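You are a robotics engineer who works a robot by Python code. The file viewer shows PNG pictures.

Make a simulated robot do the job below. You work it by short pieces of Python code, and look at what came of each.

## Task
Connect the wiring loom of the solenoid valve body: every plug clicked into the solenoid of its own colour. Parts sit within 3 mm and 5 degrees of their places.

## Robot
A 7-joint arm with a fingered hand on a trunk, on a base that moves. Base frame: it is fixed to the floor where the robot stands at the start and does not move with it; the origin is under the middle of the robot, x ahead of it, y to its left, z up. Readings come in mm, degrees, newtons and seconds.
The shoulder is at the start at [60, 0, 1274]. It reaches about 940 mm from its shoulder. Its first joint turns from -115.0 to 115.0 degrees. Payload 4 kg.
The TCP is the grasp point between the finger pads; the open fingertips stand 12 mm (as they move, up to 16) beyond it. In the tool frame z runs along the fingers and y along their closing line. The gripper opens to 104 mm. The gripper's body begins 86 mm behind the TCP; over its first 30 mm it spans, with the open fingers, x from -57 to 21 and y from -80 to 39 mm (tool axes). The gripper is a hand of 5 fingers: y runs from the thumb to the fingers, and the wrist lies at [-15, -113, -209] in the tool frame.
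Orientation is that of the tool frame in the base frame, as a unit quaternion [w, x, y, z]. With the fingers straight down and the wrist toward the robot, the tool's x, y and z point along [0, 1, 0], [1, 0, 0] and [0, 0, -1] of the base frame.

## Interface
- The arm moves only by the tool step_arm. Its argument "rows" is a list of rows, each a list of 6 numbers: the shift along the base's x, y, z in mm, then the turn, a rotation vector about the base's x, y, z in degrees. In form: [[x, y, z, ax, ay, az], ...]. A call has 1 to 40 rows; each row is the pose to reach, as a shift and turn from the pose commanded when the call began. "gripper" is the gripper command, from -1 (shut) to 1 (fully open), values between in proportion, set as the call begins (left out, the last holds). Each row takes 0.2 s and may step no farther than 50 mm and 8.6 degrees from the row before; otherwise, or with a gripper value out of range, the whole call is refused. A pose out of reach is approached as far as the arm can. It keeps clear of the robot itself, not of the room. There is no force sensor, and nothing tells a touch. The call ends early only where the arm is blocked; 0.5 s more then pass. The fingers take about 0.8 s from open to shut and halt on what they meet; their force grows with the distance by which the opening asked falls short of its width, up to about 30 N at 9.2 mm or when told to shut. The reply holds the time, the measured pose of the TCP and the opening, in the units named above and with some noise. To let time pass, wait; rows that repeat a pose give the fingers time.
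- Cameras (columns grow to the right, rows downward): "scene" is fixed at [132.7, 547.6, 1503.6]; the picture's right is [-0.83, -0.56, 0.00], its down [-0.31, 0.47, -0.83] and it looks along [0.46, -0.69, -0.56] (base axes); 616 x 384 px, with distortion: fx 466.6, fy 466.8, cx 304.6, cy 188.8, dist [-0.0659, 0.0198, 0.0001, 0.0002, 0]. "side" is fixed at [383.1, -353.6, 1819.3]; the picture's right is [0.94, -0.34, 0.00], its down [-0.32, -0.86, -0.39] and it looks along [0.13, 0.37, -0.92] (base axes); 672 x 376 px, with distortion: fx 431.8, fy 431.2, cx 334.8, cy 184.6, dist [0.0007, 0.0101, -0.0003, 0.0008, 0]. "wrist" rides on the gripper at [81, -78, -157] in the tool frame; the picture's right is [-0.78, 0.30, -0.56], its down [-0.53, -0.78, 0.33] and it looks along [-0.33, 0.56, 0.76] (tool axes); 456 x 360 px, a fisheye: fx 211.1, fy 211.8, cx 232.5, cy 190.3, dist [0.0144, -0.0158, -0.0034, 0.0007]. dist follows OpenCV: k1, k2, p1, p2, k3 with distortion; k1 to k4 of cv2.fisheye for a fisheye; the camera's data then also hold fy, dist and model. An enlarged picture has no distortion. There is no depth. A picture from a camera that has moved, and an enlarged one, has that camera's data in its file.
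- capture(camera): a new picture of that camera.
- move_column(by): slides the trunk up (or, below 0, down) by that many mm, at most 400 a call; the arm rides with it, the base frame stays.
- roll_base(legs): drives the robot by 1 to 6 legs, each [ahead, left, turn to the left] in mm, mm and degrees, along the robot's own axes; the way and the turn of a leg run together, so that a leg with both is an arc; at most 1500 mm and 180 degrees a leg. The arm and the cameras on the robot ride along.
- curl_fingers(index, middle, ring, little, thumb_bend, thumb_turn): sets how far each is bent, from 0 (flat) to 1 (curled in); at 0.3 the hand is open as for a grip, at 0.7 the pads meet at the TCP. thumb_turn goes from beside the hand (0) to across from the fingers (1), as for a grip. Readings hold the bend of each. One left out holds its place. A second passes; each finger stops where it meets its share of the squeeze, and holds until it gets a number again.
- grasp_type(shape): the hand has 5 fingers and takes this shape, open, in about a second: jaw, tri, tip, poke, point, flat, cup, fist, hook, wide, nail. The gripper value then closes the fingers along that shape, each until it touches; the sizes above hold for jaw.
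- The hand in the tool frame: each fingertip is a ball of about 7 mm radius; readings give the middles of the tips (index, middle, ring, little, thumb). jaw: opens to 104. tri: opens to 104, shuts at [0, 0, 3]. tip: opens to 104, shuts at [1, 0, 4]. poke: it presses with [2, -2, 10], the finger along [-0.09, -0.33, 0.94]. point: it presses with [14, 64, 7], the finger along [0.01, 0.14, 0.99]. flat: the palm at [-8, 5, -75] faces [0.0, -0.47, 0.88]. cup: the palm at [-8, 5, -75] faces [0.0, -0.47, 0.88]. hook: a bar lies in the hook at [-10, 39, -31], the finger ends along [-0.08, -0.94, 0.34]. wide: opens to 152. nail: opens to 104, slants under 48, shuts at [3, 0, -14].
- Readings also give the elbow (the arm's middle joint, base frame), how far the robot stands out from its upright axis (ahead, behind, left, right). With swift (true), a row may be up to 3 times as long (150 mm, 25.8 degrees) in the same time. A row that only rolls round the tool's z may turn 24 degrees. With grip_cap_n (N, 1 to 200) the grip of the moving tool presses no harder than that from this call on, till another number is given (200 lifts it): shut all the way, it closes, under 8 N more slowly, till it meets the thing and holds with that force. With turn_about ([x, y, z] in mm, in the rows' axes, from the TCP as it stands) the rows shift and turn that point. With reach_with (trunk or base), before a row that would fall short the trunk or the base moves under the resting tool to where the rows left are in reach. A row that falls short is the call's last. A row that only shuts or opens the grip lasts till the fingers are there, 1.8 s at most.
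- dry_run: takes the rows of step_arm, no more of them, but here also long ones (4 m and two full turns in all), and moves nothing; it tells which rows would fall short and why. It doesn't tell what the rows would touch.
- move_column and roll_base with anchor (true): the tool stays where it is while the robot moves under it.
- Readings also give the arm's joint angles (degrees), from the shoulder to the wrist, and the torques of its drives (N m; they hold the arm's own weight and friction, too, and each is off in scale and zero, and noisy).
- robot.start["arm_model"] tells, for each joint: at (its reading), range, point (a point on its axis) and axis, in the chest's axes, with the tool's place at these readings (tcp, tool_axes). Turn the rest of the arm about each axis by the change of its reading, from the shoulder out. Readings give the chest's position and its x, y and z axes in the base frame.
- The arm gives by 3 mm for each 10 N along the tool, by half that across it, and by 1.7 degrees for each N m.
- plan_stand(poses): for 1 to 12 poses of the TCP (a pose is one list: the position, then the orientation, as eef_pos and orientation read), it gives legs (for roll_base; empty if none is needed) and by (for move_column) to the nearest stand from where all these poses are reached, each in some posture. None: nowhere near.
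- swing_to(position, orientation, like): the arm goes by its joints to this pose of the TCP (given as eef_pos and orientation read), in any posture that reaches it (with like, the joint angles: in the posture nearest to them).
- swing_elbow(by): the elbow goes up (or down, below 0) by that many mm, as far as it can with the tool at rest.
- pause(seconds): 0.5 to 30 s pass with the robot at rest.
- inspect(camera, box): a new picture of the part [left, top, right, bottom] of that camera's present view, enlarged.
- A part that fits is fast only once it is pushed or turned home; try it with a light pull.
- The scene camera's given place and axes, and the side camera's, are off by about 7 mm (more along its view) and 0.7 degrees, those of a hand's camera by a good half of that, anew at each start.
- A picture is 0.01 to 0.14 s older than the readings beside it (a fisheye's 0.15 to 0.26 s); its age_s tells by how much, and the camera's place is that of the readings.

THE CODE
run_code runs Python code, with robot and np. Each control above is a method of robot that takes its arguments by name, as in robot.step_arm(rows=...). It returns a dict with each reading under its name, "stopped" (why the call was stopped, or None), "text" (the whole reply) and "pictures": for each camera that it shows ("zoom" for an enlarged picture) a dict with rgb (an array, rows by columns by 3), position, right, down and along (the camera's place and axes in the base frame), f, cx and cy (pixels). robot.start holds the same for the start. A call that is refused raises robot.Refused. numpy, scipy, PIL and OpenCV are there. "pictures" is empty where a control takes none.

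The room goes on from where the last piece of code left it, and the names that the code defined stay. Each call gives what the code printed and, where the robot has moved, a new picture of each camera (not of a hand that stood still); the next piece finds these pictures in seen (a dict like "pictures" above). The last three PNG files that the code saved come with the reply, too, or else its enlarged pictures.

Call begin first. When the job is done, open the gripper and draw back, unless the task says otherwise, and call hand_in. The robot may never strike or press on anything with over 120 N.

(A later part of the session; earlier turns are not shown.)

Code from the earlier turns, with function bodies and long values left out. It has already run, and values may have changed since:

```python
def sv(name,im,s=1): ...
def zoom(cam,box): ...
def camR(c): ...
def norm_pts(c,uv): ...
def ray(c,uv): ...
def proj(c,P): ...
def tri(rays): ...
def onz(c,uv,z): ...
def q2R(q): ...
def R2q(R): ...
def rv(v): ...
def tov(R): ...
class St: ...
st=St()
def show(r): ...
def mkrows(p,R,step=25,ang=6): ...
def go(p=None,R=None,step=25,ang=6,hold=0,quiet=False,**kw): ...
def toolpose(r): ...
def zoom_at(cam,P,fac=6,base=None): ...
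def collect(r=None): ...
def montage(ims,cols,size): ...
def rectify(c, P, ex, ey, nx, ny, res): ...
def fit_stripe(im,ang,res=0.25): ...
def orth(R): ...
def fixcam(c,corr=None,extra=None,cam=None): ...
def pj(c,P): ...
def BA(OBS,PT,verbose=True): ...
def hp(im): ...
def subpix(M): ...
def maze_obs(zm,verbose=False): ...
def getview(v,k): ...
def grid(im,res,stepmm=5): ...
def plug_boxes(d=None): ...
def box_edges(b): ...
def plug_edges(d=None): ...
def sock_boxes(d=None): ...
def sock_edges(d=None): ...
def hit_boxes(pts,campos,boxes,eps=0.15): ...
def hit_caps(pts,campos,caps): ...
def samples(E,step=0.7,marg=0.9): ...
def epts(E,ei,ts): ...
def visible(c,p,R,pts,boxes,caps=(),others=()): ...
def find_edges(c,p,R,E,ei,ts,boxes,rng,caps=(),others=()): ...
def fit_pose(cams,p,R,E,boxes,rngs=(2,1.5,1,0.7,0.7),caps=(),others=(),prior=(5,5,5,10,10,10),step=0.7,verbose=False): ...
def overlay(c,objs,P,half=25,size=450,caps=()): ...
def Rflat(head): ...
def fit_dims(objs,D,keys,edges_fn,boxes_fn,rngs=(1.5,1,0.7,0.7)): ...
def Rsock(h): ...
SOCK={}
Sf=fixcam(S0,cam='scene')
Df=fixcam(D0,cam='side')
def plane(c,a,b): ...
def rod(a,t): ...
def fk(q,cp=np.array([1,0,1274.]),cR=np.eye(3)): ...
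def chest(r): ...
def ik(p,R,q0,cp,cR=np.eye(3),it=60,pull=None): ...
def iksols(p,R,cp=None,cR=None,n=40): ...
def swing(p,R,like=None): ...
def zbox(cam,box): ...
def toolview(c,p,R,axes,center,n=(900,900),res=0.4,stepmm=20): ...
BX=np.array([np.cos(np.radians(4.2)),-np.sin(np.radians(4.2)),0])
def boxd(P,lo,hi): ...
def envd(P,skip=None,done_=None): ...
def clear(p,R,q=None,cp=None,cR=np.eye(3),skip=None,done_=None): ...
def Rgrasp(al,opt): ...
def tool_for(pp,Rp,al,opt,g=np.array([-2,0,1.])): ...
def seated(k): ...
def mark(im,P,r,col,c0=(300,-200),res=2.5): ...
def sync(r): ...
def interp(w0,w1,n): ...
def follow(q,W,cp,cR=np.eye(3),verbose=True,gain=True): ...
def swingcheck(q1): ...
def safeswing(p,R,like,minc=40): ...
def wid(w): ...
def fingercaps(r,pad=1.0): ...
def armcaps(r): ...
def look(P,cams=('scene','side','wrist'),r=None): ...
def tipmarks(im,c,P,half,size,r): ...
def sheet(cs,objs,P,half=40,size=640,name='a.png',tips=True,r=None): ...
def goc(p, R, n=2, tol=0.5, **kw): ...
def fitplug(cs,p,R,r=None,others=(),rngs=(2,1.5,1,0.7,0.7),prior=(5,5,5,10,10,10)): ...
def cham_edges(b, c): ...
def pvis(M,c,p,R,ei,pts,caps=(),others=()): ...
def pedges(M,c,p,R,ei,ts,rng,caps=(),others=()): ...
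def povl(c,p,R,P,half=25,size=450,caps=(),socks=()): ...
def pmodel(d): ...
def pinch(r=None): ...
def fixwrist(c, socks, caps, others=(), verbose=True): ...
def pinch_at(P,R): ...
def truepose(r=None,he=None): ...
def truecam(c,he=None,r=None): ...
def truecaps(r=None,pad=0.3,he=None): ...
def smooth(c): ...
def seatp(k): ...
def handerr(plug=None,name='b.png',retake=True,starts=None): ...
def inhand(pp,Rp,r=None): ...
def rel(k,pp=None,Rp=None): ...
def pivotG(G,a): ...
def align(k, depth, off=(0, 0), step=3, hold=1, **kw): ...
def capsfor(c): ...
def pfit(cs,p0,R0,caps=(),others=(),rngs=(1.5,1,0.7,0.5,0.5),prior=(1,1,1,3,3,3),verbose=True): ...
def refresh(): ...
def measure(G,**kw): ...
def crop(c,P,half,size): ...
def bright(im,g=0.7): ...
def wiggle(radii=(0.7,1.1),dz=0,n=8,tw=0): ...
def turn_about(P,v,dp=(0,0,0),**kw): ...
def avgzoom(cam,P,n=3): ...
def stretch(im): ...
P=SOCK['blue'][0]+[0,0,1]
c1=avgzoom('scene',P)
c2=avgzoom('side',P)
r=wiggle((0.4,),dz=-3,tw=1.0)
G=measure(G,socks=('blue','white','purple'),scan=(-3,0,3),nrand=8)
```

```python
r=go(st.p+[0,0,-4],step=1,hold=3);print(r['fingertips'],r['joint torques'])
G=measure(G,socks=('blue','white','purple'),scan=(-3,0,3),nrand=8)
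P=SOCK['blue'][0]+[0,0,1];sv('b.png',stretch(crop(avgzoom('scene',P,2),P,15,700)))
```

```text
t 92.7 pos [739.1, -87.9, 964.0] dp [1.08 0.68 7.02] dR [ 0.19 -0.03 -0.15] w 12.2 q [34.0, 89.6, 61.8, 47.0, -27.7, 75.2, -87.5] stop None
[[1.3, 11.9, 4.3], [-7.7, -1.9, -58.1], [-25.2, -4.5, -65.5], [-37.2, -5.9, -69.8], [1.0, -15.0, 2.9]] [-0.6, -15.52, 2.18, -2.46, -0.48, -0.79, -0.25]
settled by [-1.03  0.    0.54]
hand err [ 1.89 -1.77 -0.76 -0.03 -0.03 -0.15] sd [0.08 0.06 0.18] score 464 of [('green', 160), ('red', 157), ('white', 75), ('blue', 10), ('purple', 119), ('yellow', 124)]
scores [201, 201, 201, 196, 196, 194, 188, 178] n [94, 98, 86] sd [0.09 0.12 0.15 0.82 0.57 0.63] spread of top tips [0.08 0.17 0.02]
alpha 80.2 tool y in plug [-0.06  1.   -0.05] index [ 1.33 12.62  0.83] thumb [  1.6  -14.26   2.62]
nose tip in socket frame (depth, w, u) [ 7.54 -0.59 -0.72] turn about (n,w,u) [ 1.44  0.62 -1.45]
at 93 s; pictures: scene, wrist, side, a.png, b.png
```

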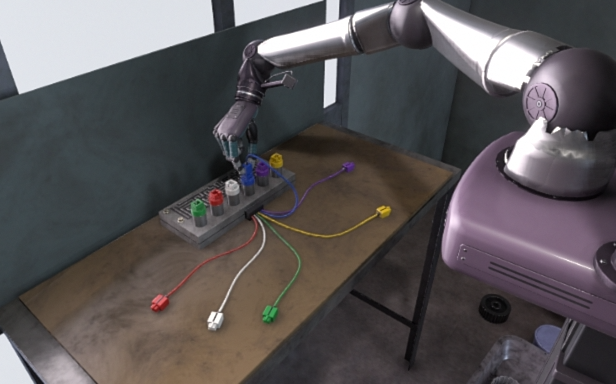

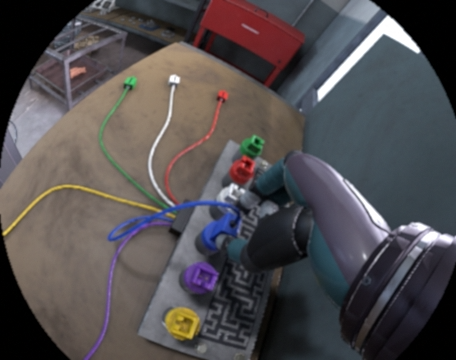

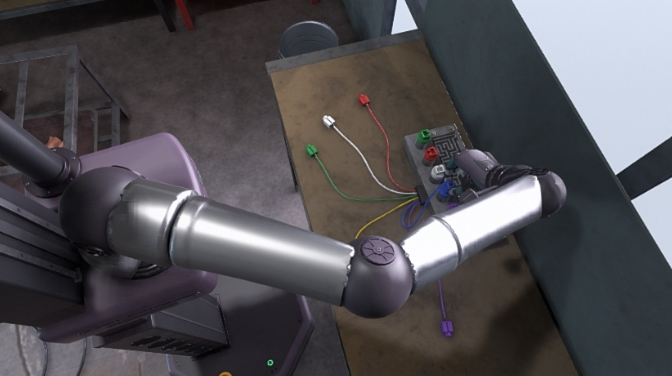

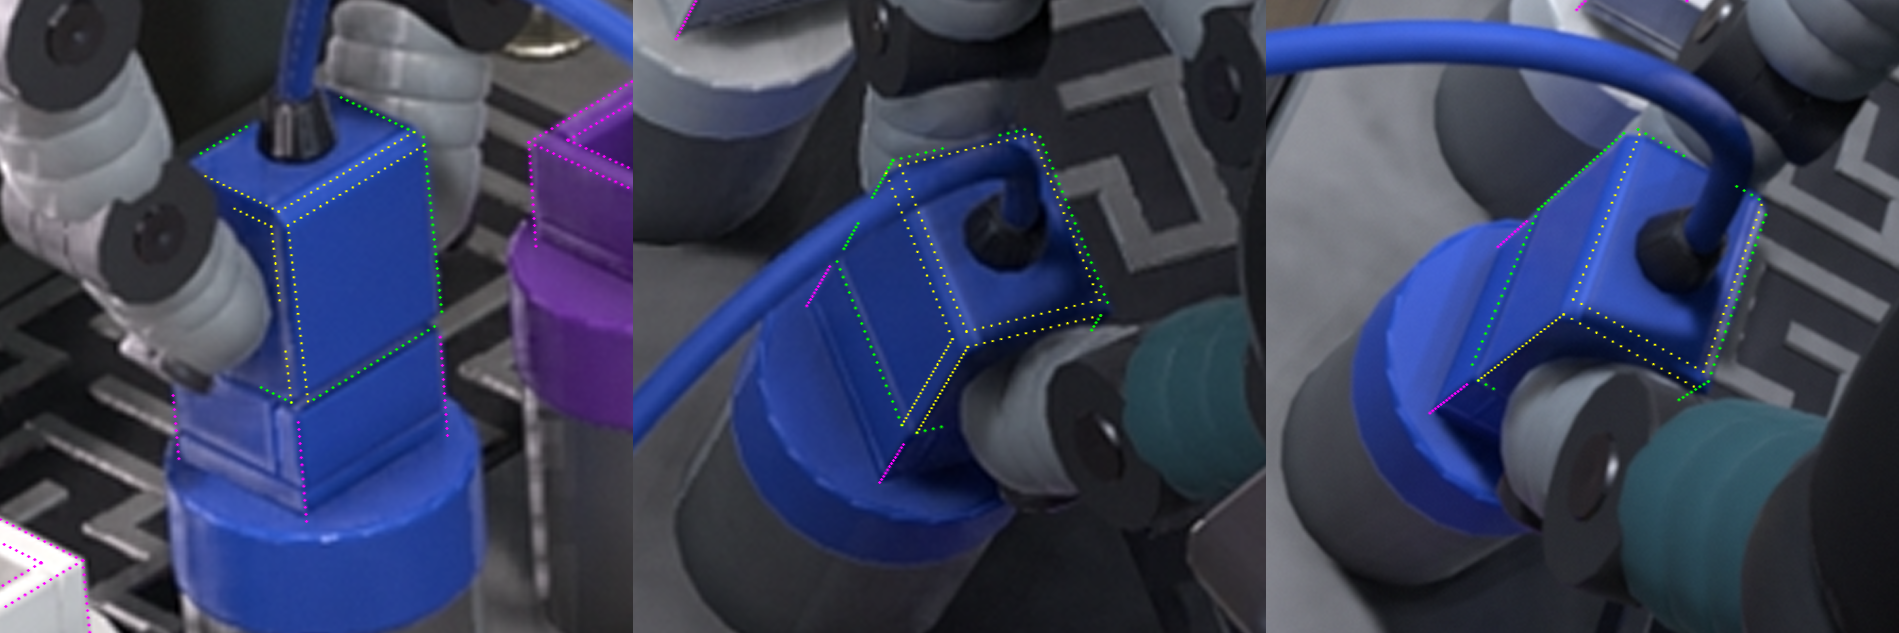

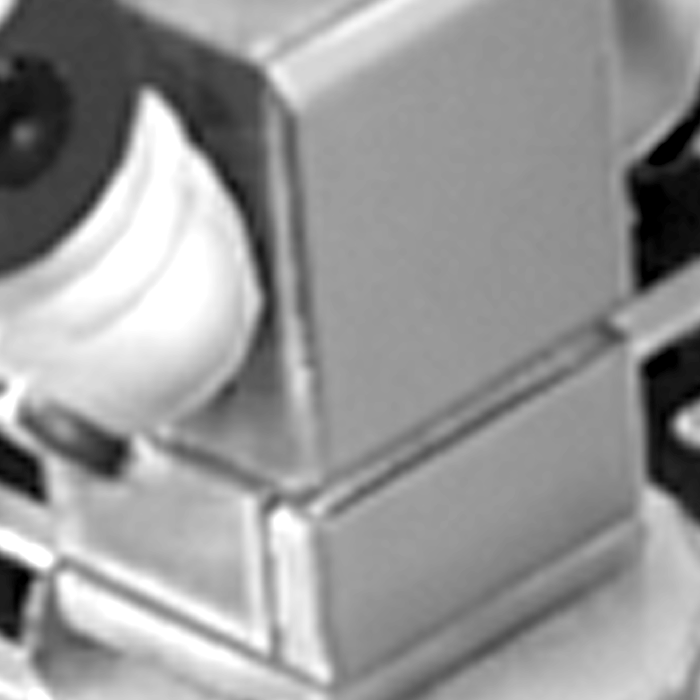

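```python
r=go(st.p+[0,0,-2],step=1,hold=3);print(r['joint torques'])
G=measure(G,socks=('blue','white','purple'),scan=(0,),nrand=6,name='b.png')
r=go(st.p+[0,0,9],step=1.5,hold=2);print('neutral',r['joint torques'])
r=go(st.p+[0,0,3.5],step=1,hold=3);print('pull',r['joint torques'])
G=measure(G,socks=('blue','white','purple'),scan=(0,),nrand=6)
```

```text
t 93.8 pos [739.0, -87.7, 963.5] dp [0.98 0.88 8.52] dR [ 0.19 -0.03 -0.15] w 12.6 q [34.0, 89.6, 61.7, 47.0, -27.7, 75.1, -87.5] stop None
[-1.53, -13.17, 1.66, -2.1, -0.66, -0.92, -0.31]
settled by [-1.01  0.07  0.6 ]
hand err [ 1.93 -1.85 -0.91 -0.01 -0.03 -0.16] sd [0.08 0.06 0.18] score 466 of [('green', 161), ('red', 154), ('white', 75), ('blue', 8), ('purple', 118), ('yellow', 127)]
scores [201, 201, 199, 198, 182, 167, 148] n [84, 98, 86] sd [0.09 0.13 0.16 0.94 0.58 0.71] spread of top tips [0.12 0.63 0.14]
alpha 80.0 tool y in plug [-0.03  1.   -0.  ] index [ 2.36 12.88  1.28] thumb [  1.83 -14.04   1.95]
nose tip in socket frame (depth, w, u) [ 7.49 -0.19 -0.6 ] turn about (n,w,u) [-0.9   0.33  0.29]
t 95.5 pos [738.2, -88.1, 965.0] dp [0.18 0.48 1.02] dR [ 0.09  0.09 -0.03] w 11.8 q [34.4, 89.1, 61.7, 47.9, -27.7, 74.9, -87.3] stop None
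neutral [0.27, -21.67, 5.73, -2.54, 0.85, 0.16, 0.02]
t 97.0 pos [737.4, -88.2, 965.3] dp [-0.62  0.38 -2.18] dR [ 0.09  0.09 -0.03] w 11.1 q [34.5, 88.9, 61.6, 48.3, -27.6, 74.8, -87.1] stop None
pull [-0.76, -24.19, 7.87, -3.66, 1.78, 0.53, 0.04]
settled by [ 1.87 -0.23  0.95]
hand err [ 0.12 -1.3  -0.76 -0.04 -0.03 -0.09] sd [0.08 0.06 0.18] score 474 of [('green', 161), ('red', 154), ('white', 71), ('blue', 22), ('purple', 115), ('yellow', 126)]
scores [189, 189, 189, 188, 185, 183, 162] n [81, 86, 81] sd [0.09 0.13 0.17 0.87 0.56 0.74] spread of top tips [0.05 0.16 0.08]
alpha 79.5 tool y in plug [-0.06  1.   -0.02] index [-0.22 12.56  0.59] thumb [  0.99 -14.58   2.69]
nose tip in socket frame (depth, w, u) [ 7.33 -0.83 -0.5 ] turn about (n,w,u) [ 0.01 -0.14 -1.78]
at 97 s; pictures: scene, wrist, side, b.png, a.png
```

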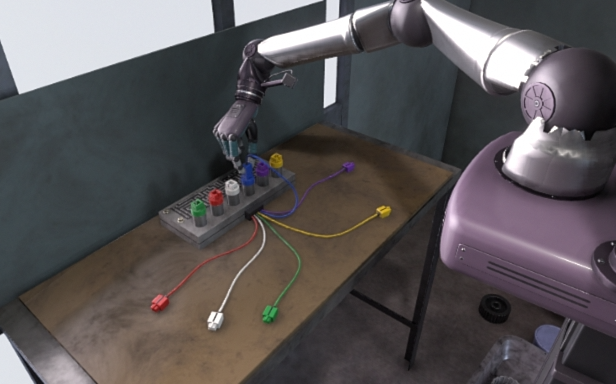

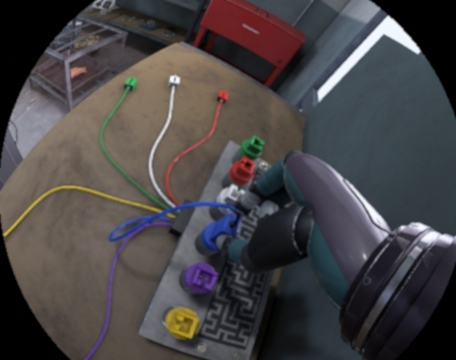

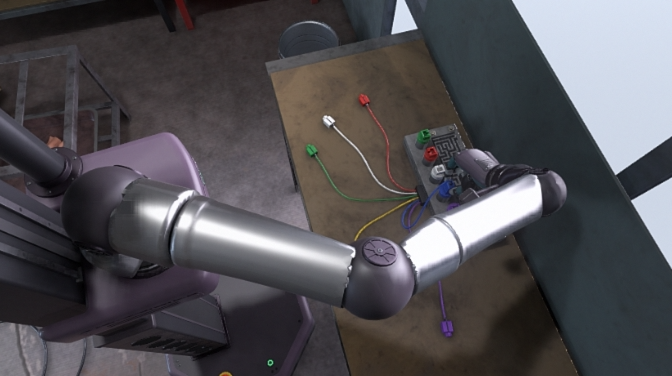

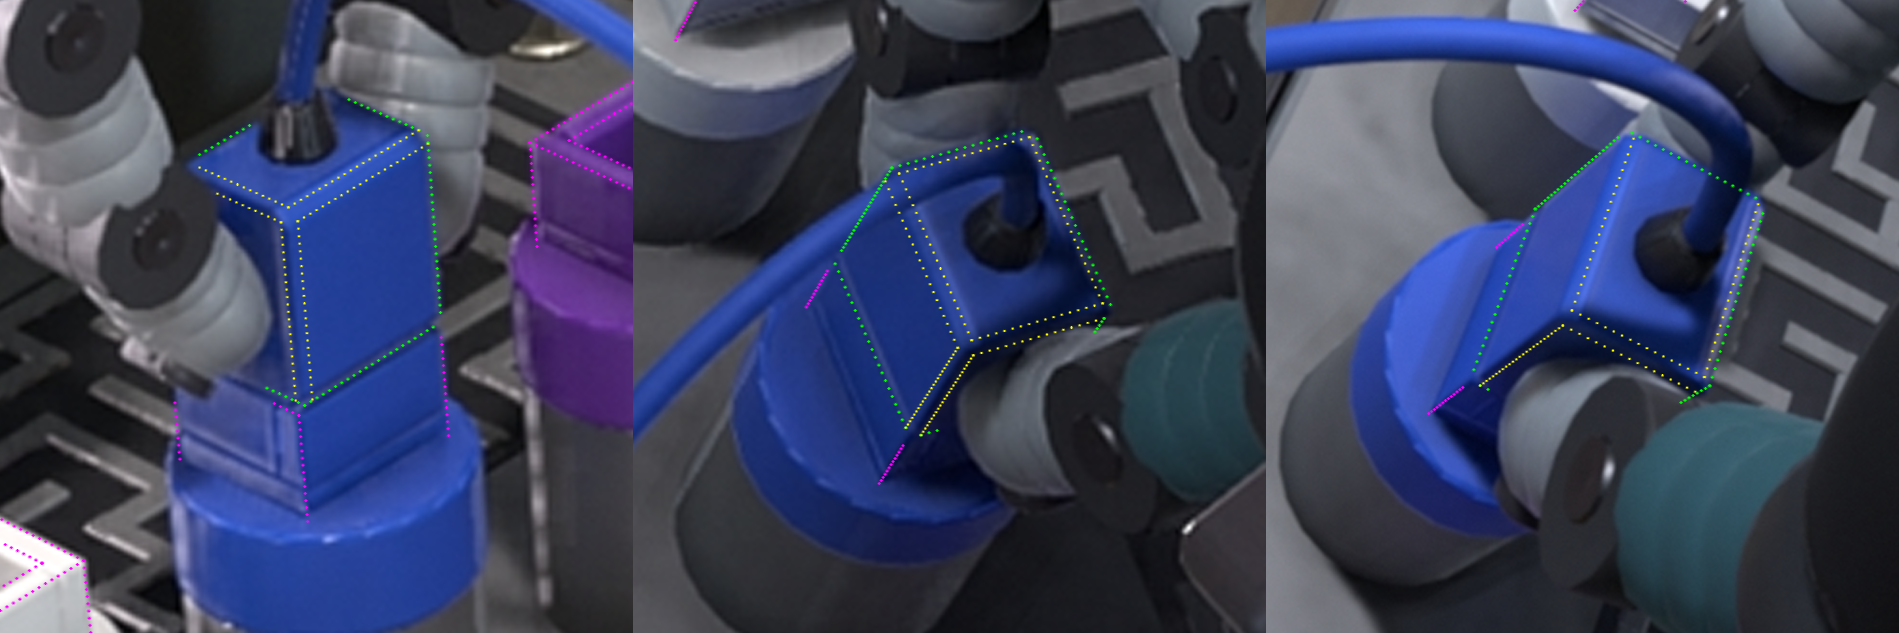

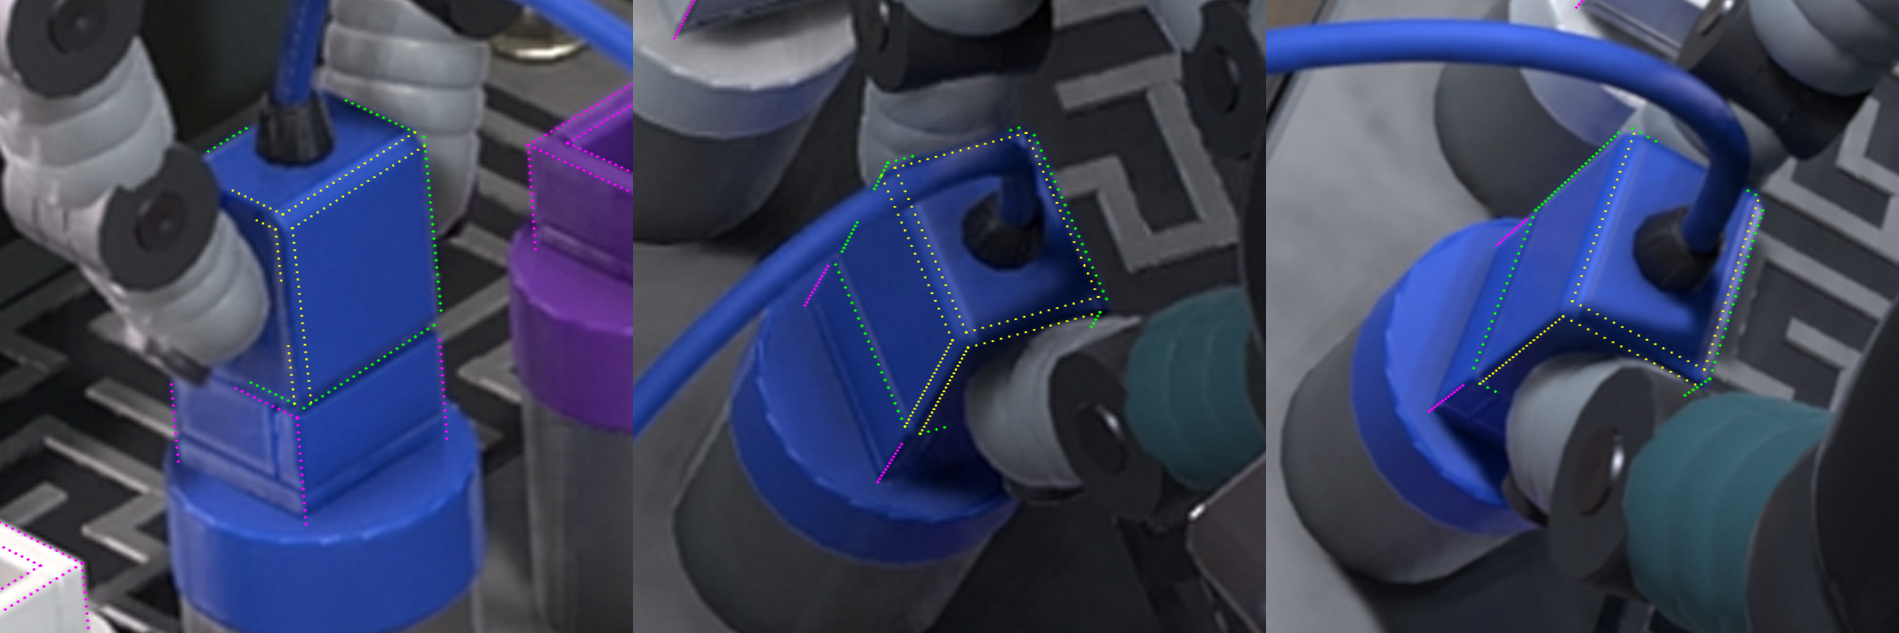

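```python
r=go(st.p+[0,0,2.5],step=1,hold=3);print('pull',r['joint torques'])
G=measure(G,socks=('blue','white','purple'),scan=(0,),nrand=6)
r=go(st.p+[0,0,-5.5],step=1.5,hold=2);print('neutral',r['joint torques'])
```

```text
t 98.3 pos [738.9, -87.9, 965.8] dp [ 0.88  0.68 -4.18] dR [ 0.07 -0.03 -0.14] w 11.2 q [34.7, 88.7, 61.7, 48.7, -27.6, 74.6, -87.1] stop None
pull [-0.44, -26.74, 9.65, -2.83, 2.2, 1.11, 0.19]
settled by [-0.05 -1.58  1.56]
hand err [ 0.58 -0.34 -0.82  0.01 -0.03 -0.04] sd [0.08 0.07 0.18] score 464 of [('green', 162), ('red', 157), ('white', 72), ('blue', 7), ('purple', 117), ('yellow', 127)]
scores [184, 182, 181, 181, 175, 168, 152] n [87, 86, 84] sd [0.09 0.14 0.18 0.83 0.57 0.62] spread of top tips [0.11 0.31 0.02]
alpha 78.9 tool y in plug [-0.07  1.   -0.02] index [-0.69 12.36  0.75] thumb [  0.78 -14.77   3.05]
nose tip in socket frame (depth, w, u) [ 6.58 -0.79 -0.63] turn about (n,w,u) [-0.13 -0.78 -1.96]
t 99.6 pos [738.0, -88.6, 965.5] dp [-0.02 -0.02  1.02] dR [ 0.2  -0.03 -0.04] w 11.0 q [34.4, 89.0, 61.6, 47.9, -27.5, 74.9, -87.4] stop None
neutral [-0.79, -19.84, 5.11, -2.38, 0.71, 0.55, 0.06]
at 100 s; pictures: scene, wrist, side, a.png
```

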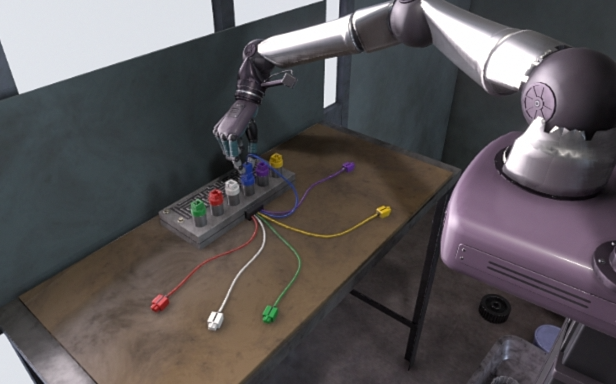

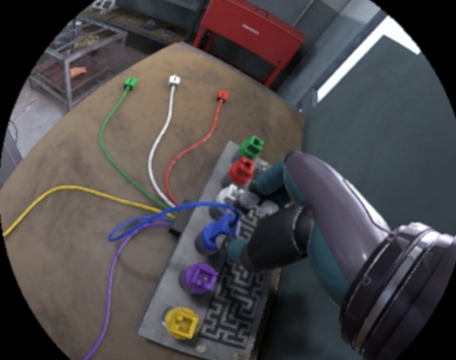

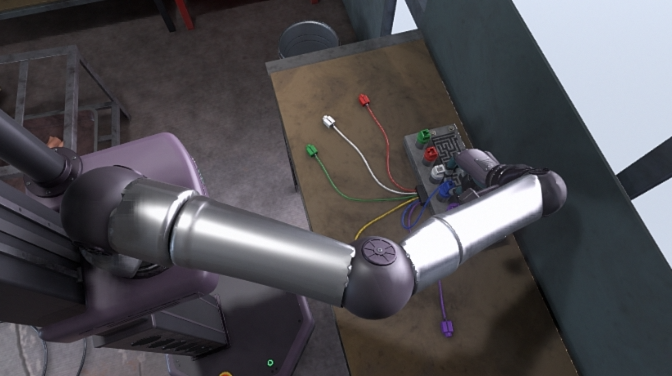

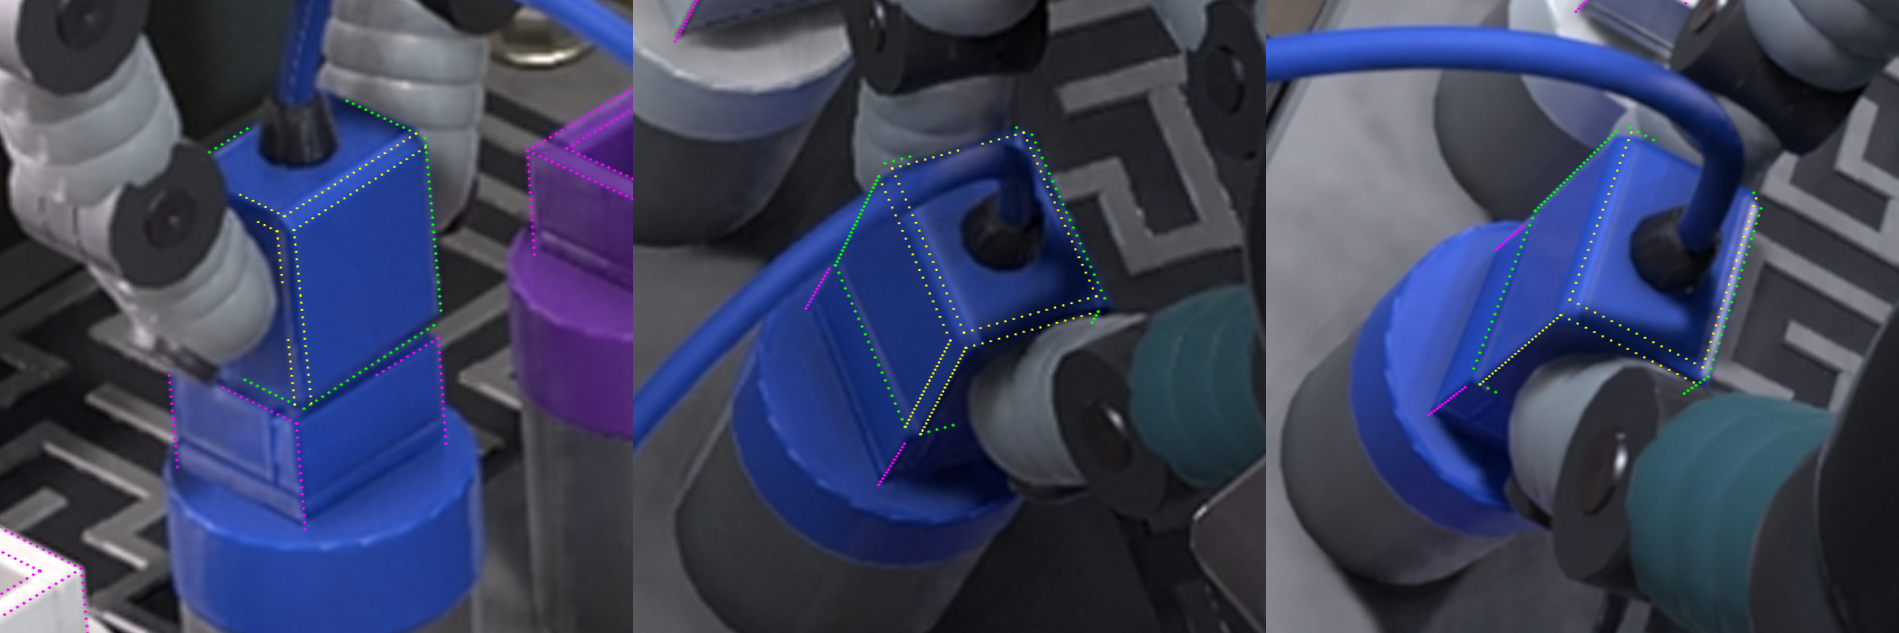

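```python
G=measure(G,socks=('blue','white','purple'),scan=(0,),nrand=8)
P=SOCK['blue'][0]+[0,0,1];sv('b.png',stretch(crop(avgzoom('scene',P,2),P,15,700)))
```

```text
settled by [-0.06 -0.29  0.98]
hand err [ 1.9  -0.86 -0.76 -0.08 -0.03 -0.03] sd [0.08 0.07 0.18] score 467 of [('green', 158), ('red', 155), ('white', 77), ('blue', 6), ('purple', 120), ('yellow', 125)]
scores [210, 204, 200, 200, 199, 199, 198, 198] n [92, 97, 82] sd [0.09 0.12 0.16 0.87 0.56 0.72] spread of top tips [0.06 0.2  0.1 ]
alpha 79.2 tool y in plug [-0.05  1.    0.02] index [ 0.3  12.8   1.51] thumb [  0.61 -14.33   2.04]
nose tip in socket frame (depth, w, u) [ 6.58 -0.88 -0.58] turn about (n,w,u) [-2.28 -0.59 -1.1 ]
at 100 s; pictures: a.png, b.png
```

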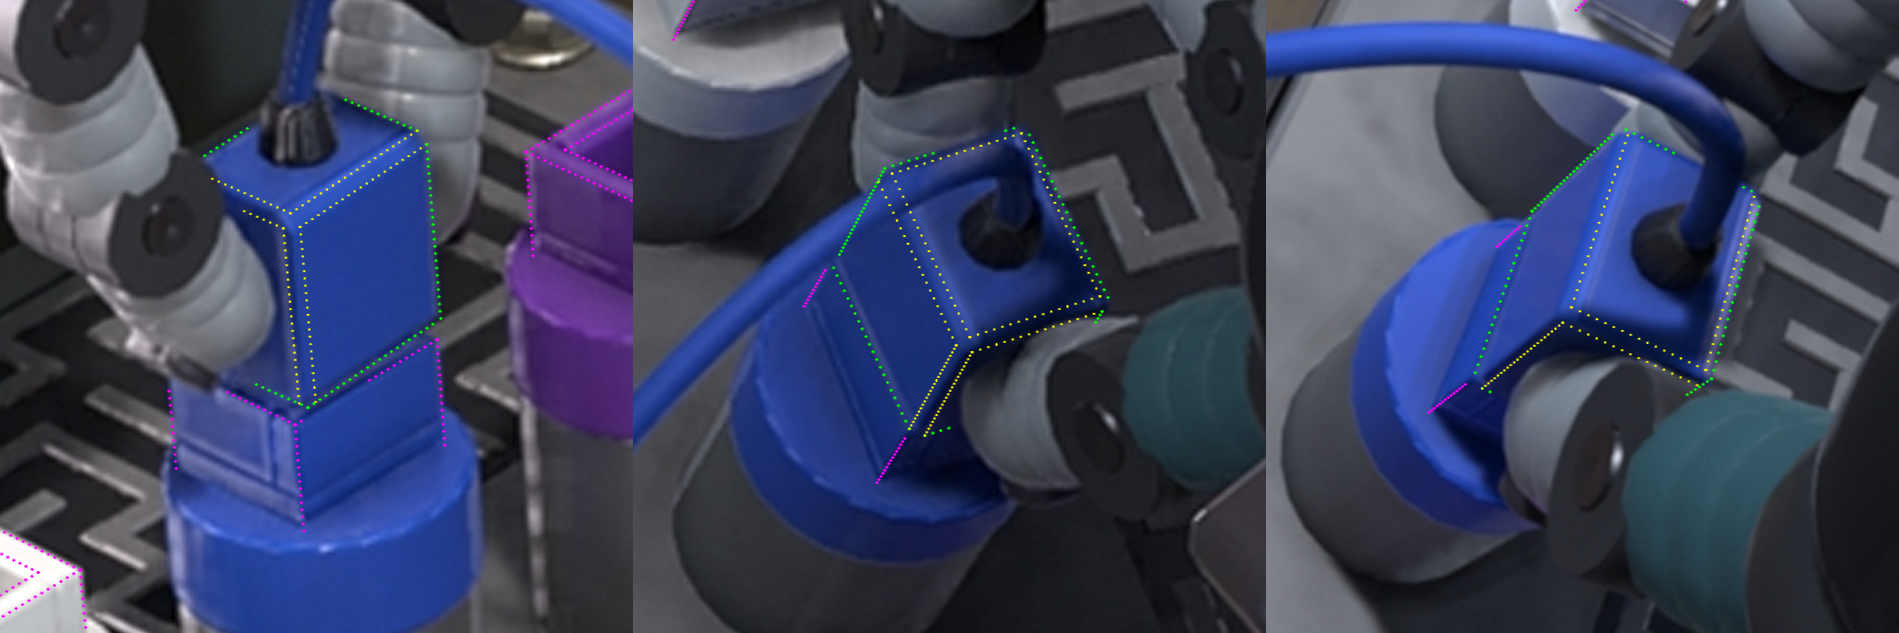

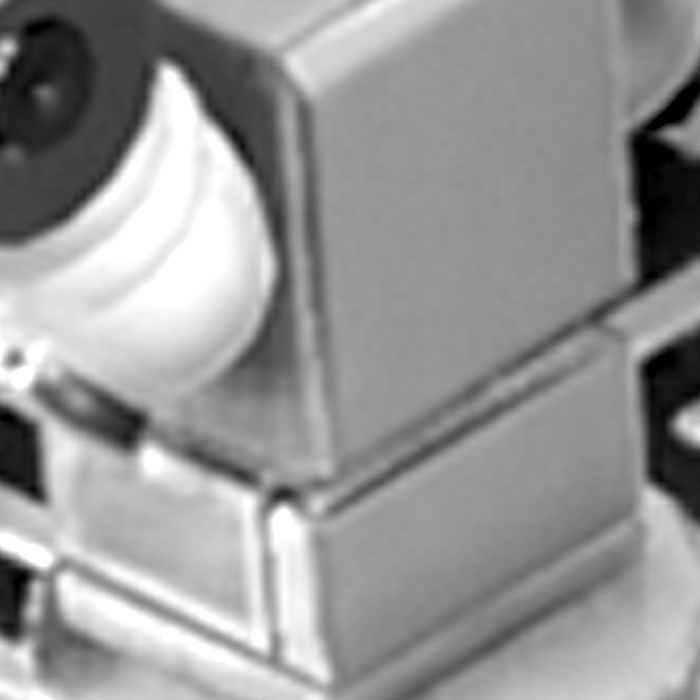

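```python
r=go(st.p+[0,0,7.5],step=1,hold=3);print('pull',r['joint torques'])
G=measure(G,socks=('blue','white','purple'),scan=(0,),nrand=8)
P=SOCK['blue'][0]+[0,0,1];sv('b.png',stretch(crop(avgzoom('scene',P,2),P,15,700)))
```

```text
t 101.9 pos [739.0, -87.6, 968.5] dp [ 0.98  0.98 -3.48] dR [ 0.09  0.09 -0.03] w 11.0 q [34.7, 88.5, 61.6, 48.7, -27.4, 74.8, -87.1] stop None
pull [0.08, -26.25, 9.01, -3.41, 1.98, 1.22, 0.18]
settled by [-0.94 -1.37  1.17]
hand err [ 1.73 -0.78 -1.24 -0.03 -0.04 -0.18] sd [0.09 0.07 0.19] score 472 of [('green', 160), ('red', 158), ('white', 77), ('blue', 21), ('purple', 118), ('yellow', 125)]
scores [198, 193, 193, 192, 189, 184, 180, 176] n [98, 91, 87] sd [0.09 0.13 0.16 0.76 0.56 0.65] spread of top tips [0.52 0.24 0.09]
alpha 77.0 tool y in plug [-0.08  1.   -0.03] index [-0.49 12.66  0.97] thumb [  0.47 -14.41   2.74]
nose tip in socket frame (depth, w, u) [ 4.39 -1.12 -0.07] turn about (n,w,u) [ 0.34 -2.48 -2.36]
at 102 s; pictures: scene, wrist, side, a.png, b.png
```

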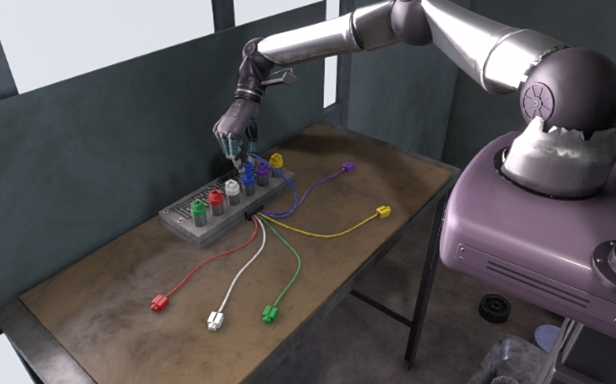

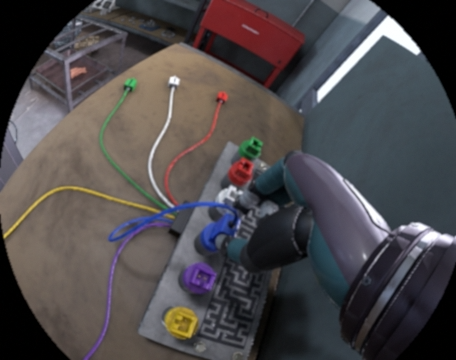

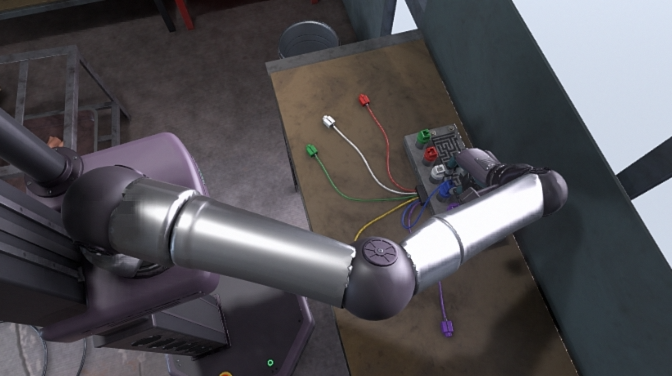

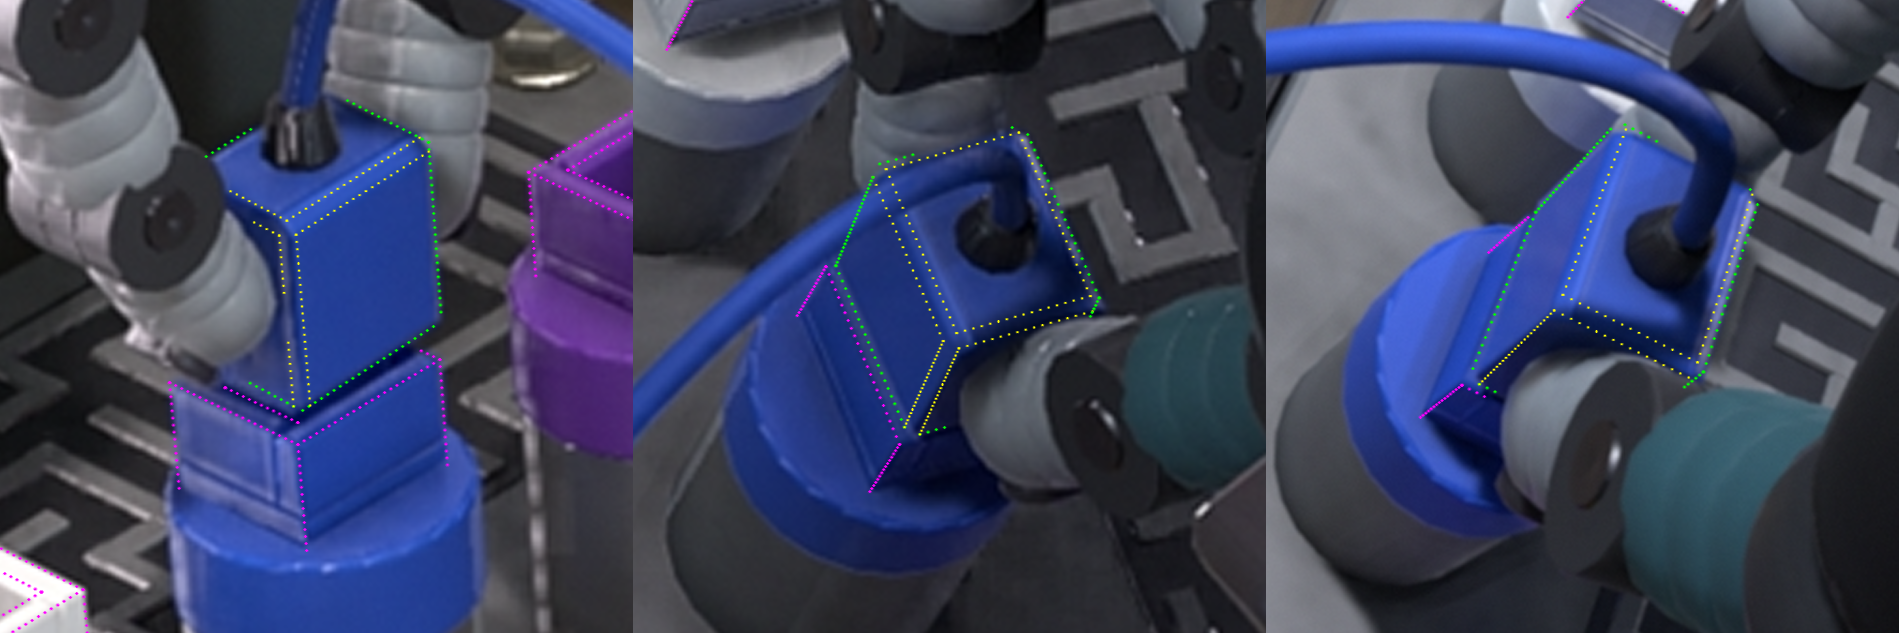

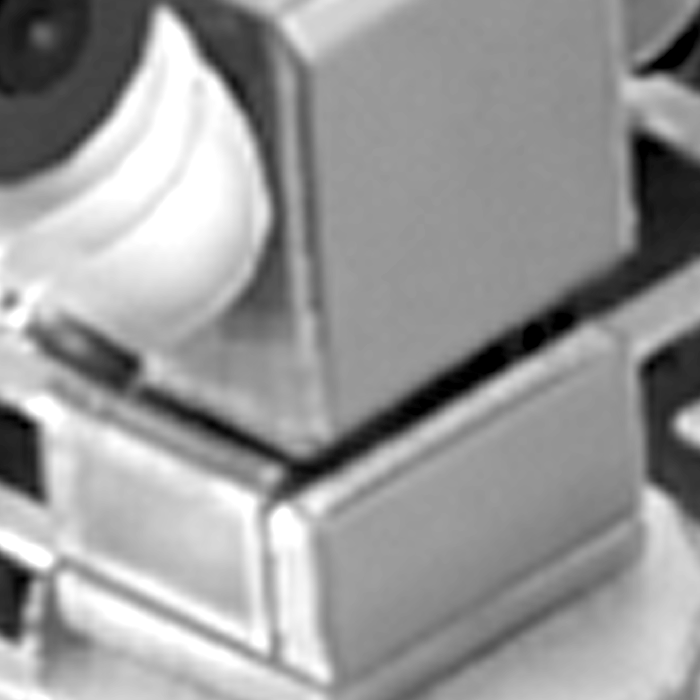

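```python
z_neutral=st.p[2]-7.5
go(st.p+[0,0,-7.5]+BX*0.3,step=1.5,hold=1,gripper=-1,grip_cap_n=30)
r=go(st.p+[0,0,-10],step=1.5,hold=2);print(r['joint torques'])
r=go(st.p+[0,0,-3],step=1,hold=2);print(r['joint torques'])
r=go(st.p+[0,0,-3],step=1,hold=2);print(r['joint torques'],r['fingertips'])
G=measure(G,socks=('blue','white','purple'),scan=(0,3),nrand=8)
P=SOCK['blue'][0]+[0,0,1];sv('b.png',stretch(crop(avgzoom('scene',P,2),P,15,700)))
```

```text
t 103.5 pos [739.3, -87.8, 968.6] dp [0.98 0.8  4.12] dR [ 0.1  -0.03  0.2 ] w 10.0 q [34.2, 88.8, 61.5, 47.8, -27.3, 75.1, -87.4] stop None
t 105.7 pos [739.8, -87.5, 962.7] dp [1.48 1.1  8.22] dR [ 0.21 -0.03  0.08] w 11.2 q [33.6, 89.5, 61.3, 46.5, -27.1, 75.3, -87.9] stop None
[-0.23, -13.24, 1.49, -1.18, -0.88, -1.01, -0.27]
t 106.8 pos [739.8, -87.5, 962.3] dp [ 1.48  1.1  10.82] dR [ 0.42 -0.15 -0.06] w 11.4 q [33.6, 89.6, 61.3, 46.4, -27.1, 75.3, -88.0] stop None
[-1.21, -10.65, -0.11, -1.62, -1.38, -1.05, -0.38]
t 107.9 pos [739.7, -86.7, 962.7] dp [ 1.38  1.9  14.22] dR [ 0.42 -0.15 -0.06] w 12.2 q [33.6, 89.7, 61.3, 46.2, -27.1, 75.3, -88.1] stop None
[-1.27, -8.26, -1.43, -1.12, -1.75, -1.26, -0.42] [[0.6, 12.1, 3.8], [-7.7, -1.9, -58.1], [-25.2, -4.5, -65.5], [-37.2, -5.9, -69.8], [3.6, -14.6, 2.6]]
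settled by [ 0.08 -2.19 -0.28]
hand err [ 0.95 -0.5   0.23 -0.02 -0.03 -0.09] sd [0.08 0.06 0.18] score 479 of [('green', 161), ('red', 163), ('white', 79), ('blue', 17), ('purple', 118), ('yellow', 123)]
scores [199, 198, 193, 154, 141, 135, 134, 123] n [94, 105, 83] sd [0.09 0.11 0.16 0.77 0.6  0.59] spread of top tips [0.32 0.64 0.45]
alpha 80.0 tool y in plug [-0.07  0.99 -0.13] index [ 1.71 12.77  1.41] thumb [  1.89 -14.12   2.07]
nose tip in socket frame (depth, w, u) [ 7.77 -0.11 -0.77] turn about (n,w,u) [ 6.01  0.5  -1.86]
at 108 s; pictures: scene, wrist, side, a.png, b.png
```

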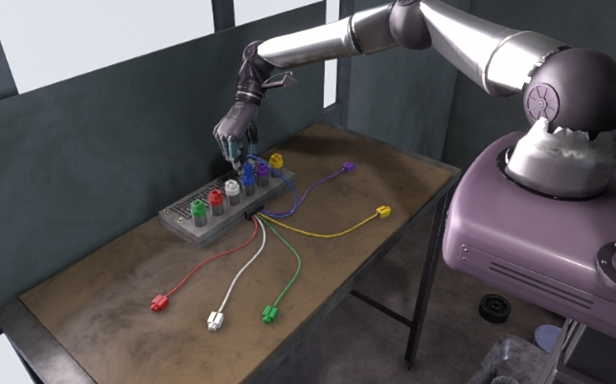

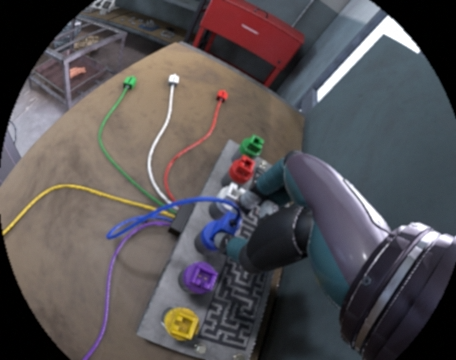

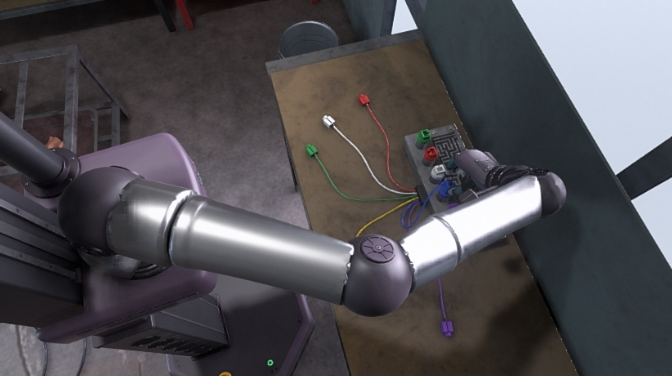

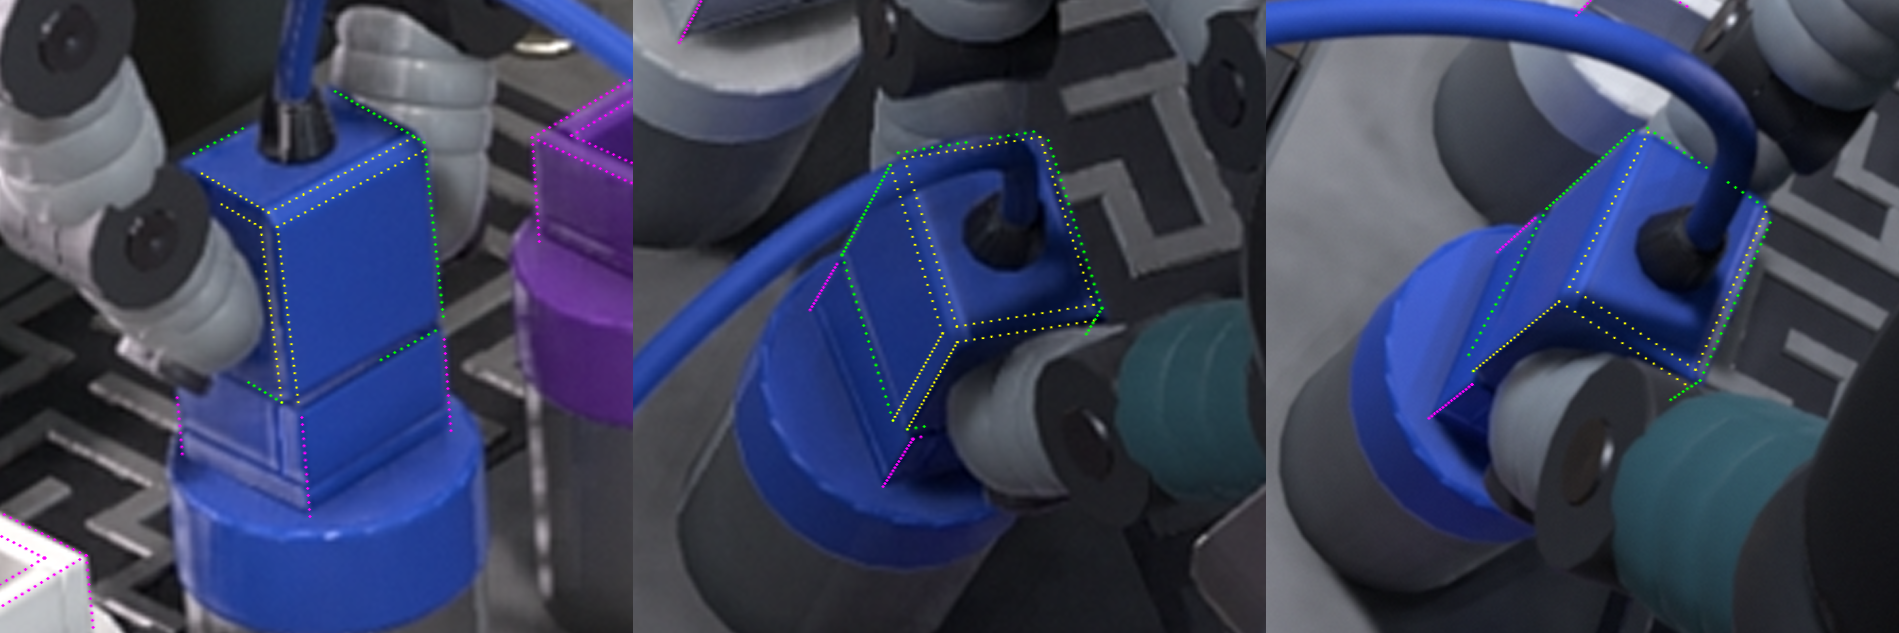

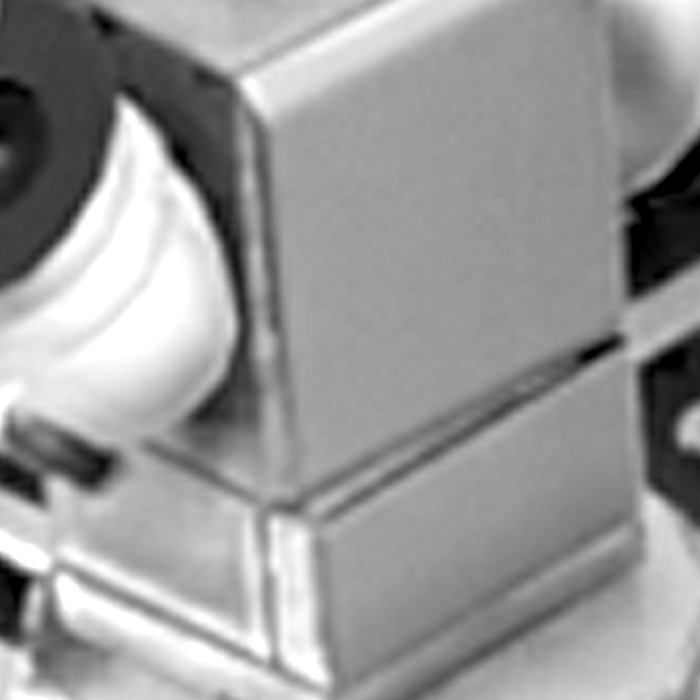

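```python
r=go(st.p+[0,0,5],step=1.5,hold=2);print(r['joint torques'],r['fingertips'])
G=measure(G,socks=('blue','white','purple'),scan=(0,),nrand=8,name='b.png')
tip,a=rel('blue')
r=turn_about(st.plug[0],[0,0,a[0]],hold=3);print(r['joint torques'],r['fingertips'])
G=measure(G,socks=('blue','white','purple'),scan=(0,),nrand=10)
```

```text
t 109.2 pos [739.9, -86.6, 963.2] dp [1.58 2.   9.72] dR [ 0.32  0.09 -0.05] w 12.1 q [33.5, 89.6, 61.2, 46.4, -27.0, 75.4, -87.9] stop None
[-1.24, -13.77, 1.47, -1.6, -0.64, -1.15, -0.32] [[0.6, 12.1, 3.8], [-7.7, -1.9, -58.1], [-25.2, -4.5, -65.5], [-37.2, -5.9, -69.8], [3.6, -14.6, 2.6]]
settled by [-0.3  -1.69  0.78]
hand err [ 1.26 -1.02 -0.96 -0.03 -0.03 -0.04] sd [0.08 0.06 0.18] score 461 of [('green', 162), ('red', 159), ('white', 80), ('purple', 118), ('yellow', 127)]
scores [206, 205, 204, 204, 204, 203, 195, 171] n [95, 99, 84] sd [0.09 0.11 0.16 0.76 0.59 0.59] spread of top tips [0.02 0.07 0.01]
alpha 79.7 tool y in plug [-0.07  0.99 -0.12] index [ 1.36 12.87  1.51] thumb [  1.61 -14.01   2.12]
nose tip in socket frame (depth, w, u) [ 7.71 -0.2  -0.69] turn about (n,w,u) [ 5.84  0.33 -2.08]
nose tip in socket frame (depth, w, u) [ 7.71 -0.2  -0.69] turn about (n,w,u) [ 5.84  0.33 -2.08]
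t 110.1 pos [740.0, -87.0, 963.1] dp [1.71 1.16 9.62] dR [ 0.59 -0.1  -0.28] w 12.2 q [31.0, 90.5, 61.2, 41.9, -27.4, 80.4, -92.6] stop None
[-1.5, -12.67, 1.41, -1.55, -0.79, -0.67, -0.33] [[0.9, 12.9, 2.9], [-7.7, -1.9, -58.1], [-25.2, -4.5, -65.5], [-37.2, -5.9, -69.8], [5.2, -15.3, 2.8]]
settled by [-1.1  -1.38  0.08]
hand err [ 2.53 -0.53 -0.25  0.06 -0.03 -0.27] sd [0.08 0.07 0.22] score 372 of [('green', 163), ('red', 111), ('blue', 5), ('purple', 120), ('yellow', 122)]
scores [204, 204, 204, 204, 203, 183, 176, 169] n [98, 101, 89] sd [0.09 0.12 0.15 0.79 0.57 0.6 ] spread of top tips [0.09 0.11 0.17]
alpha 80.0 tool y in plug [-0.09  0.97 -0.21] index [ 0.33 13.82  0.67] thumb [  1.99 -14.6    2.48]
nose tip in socket frame (depth, w, u) [ 7.6  -0.51 -0.77] turn about (n,w,u) [ 5.41  0.58 -2.81]
at 110 s; pictures: scene, wrist, side, b.png, a.png
```

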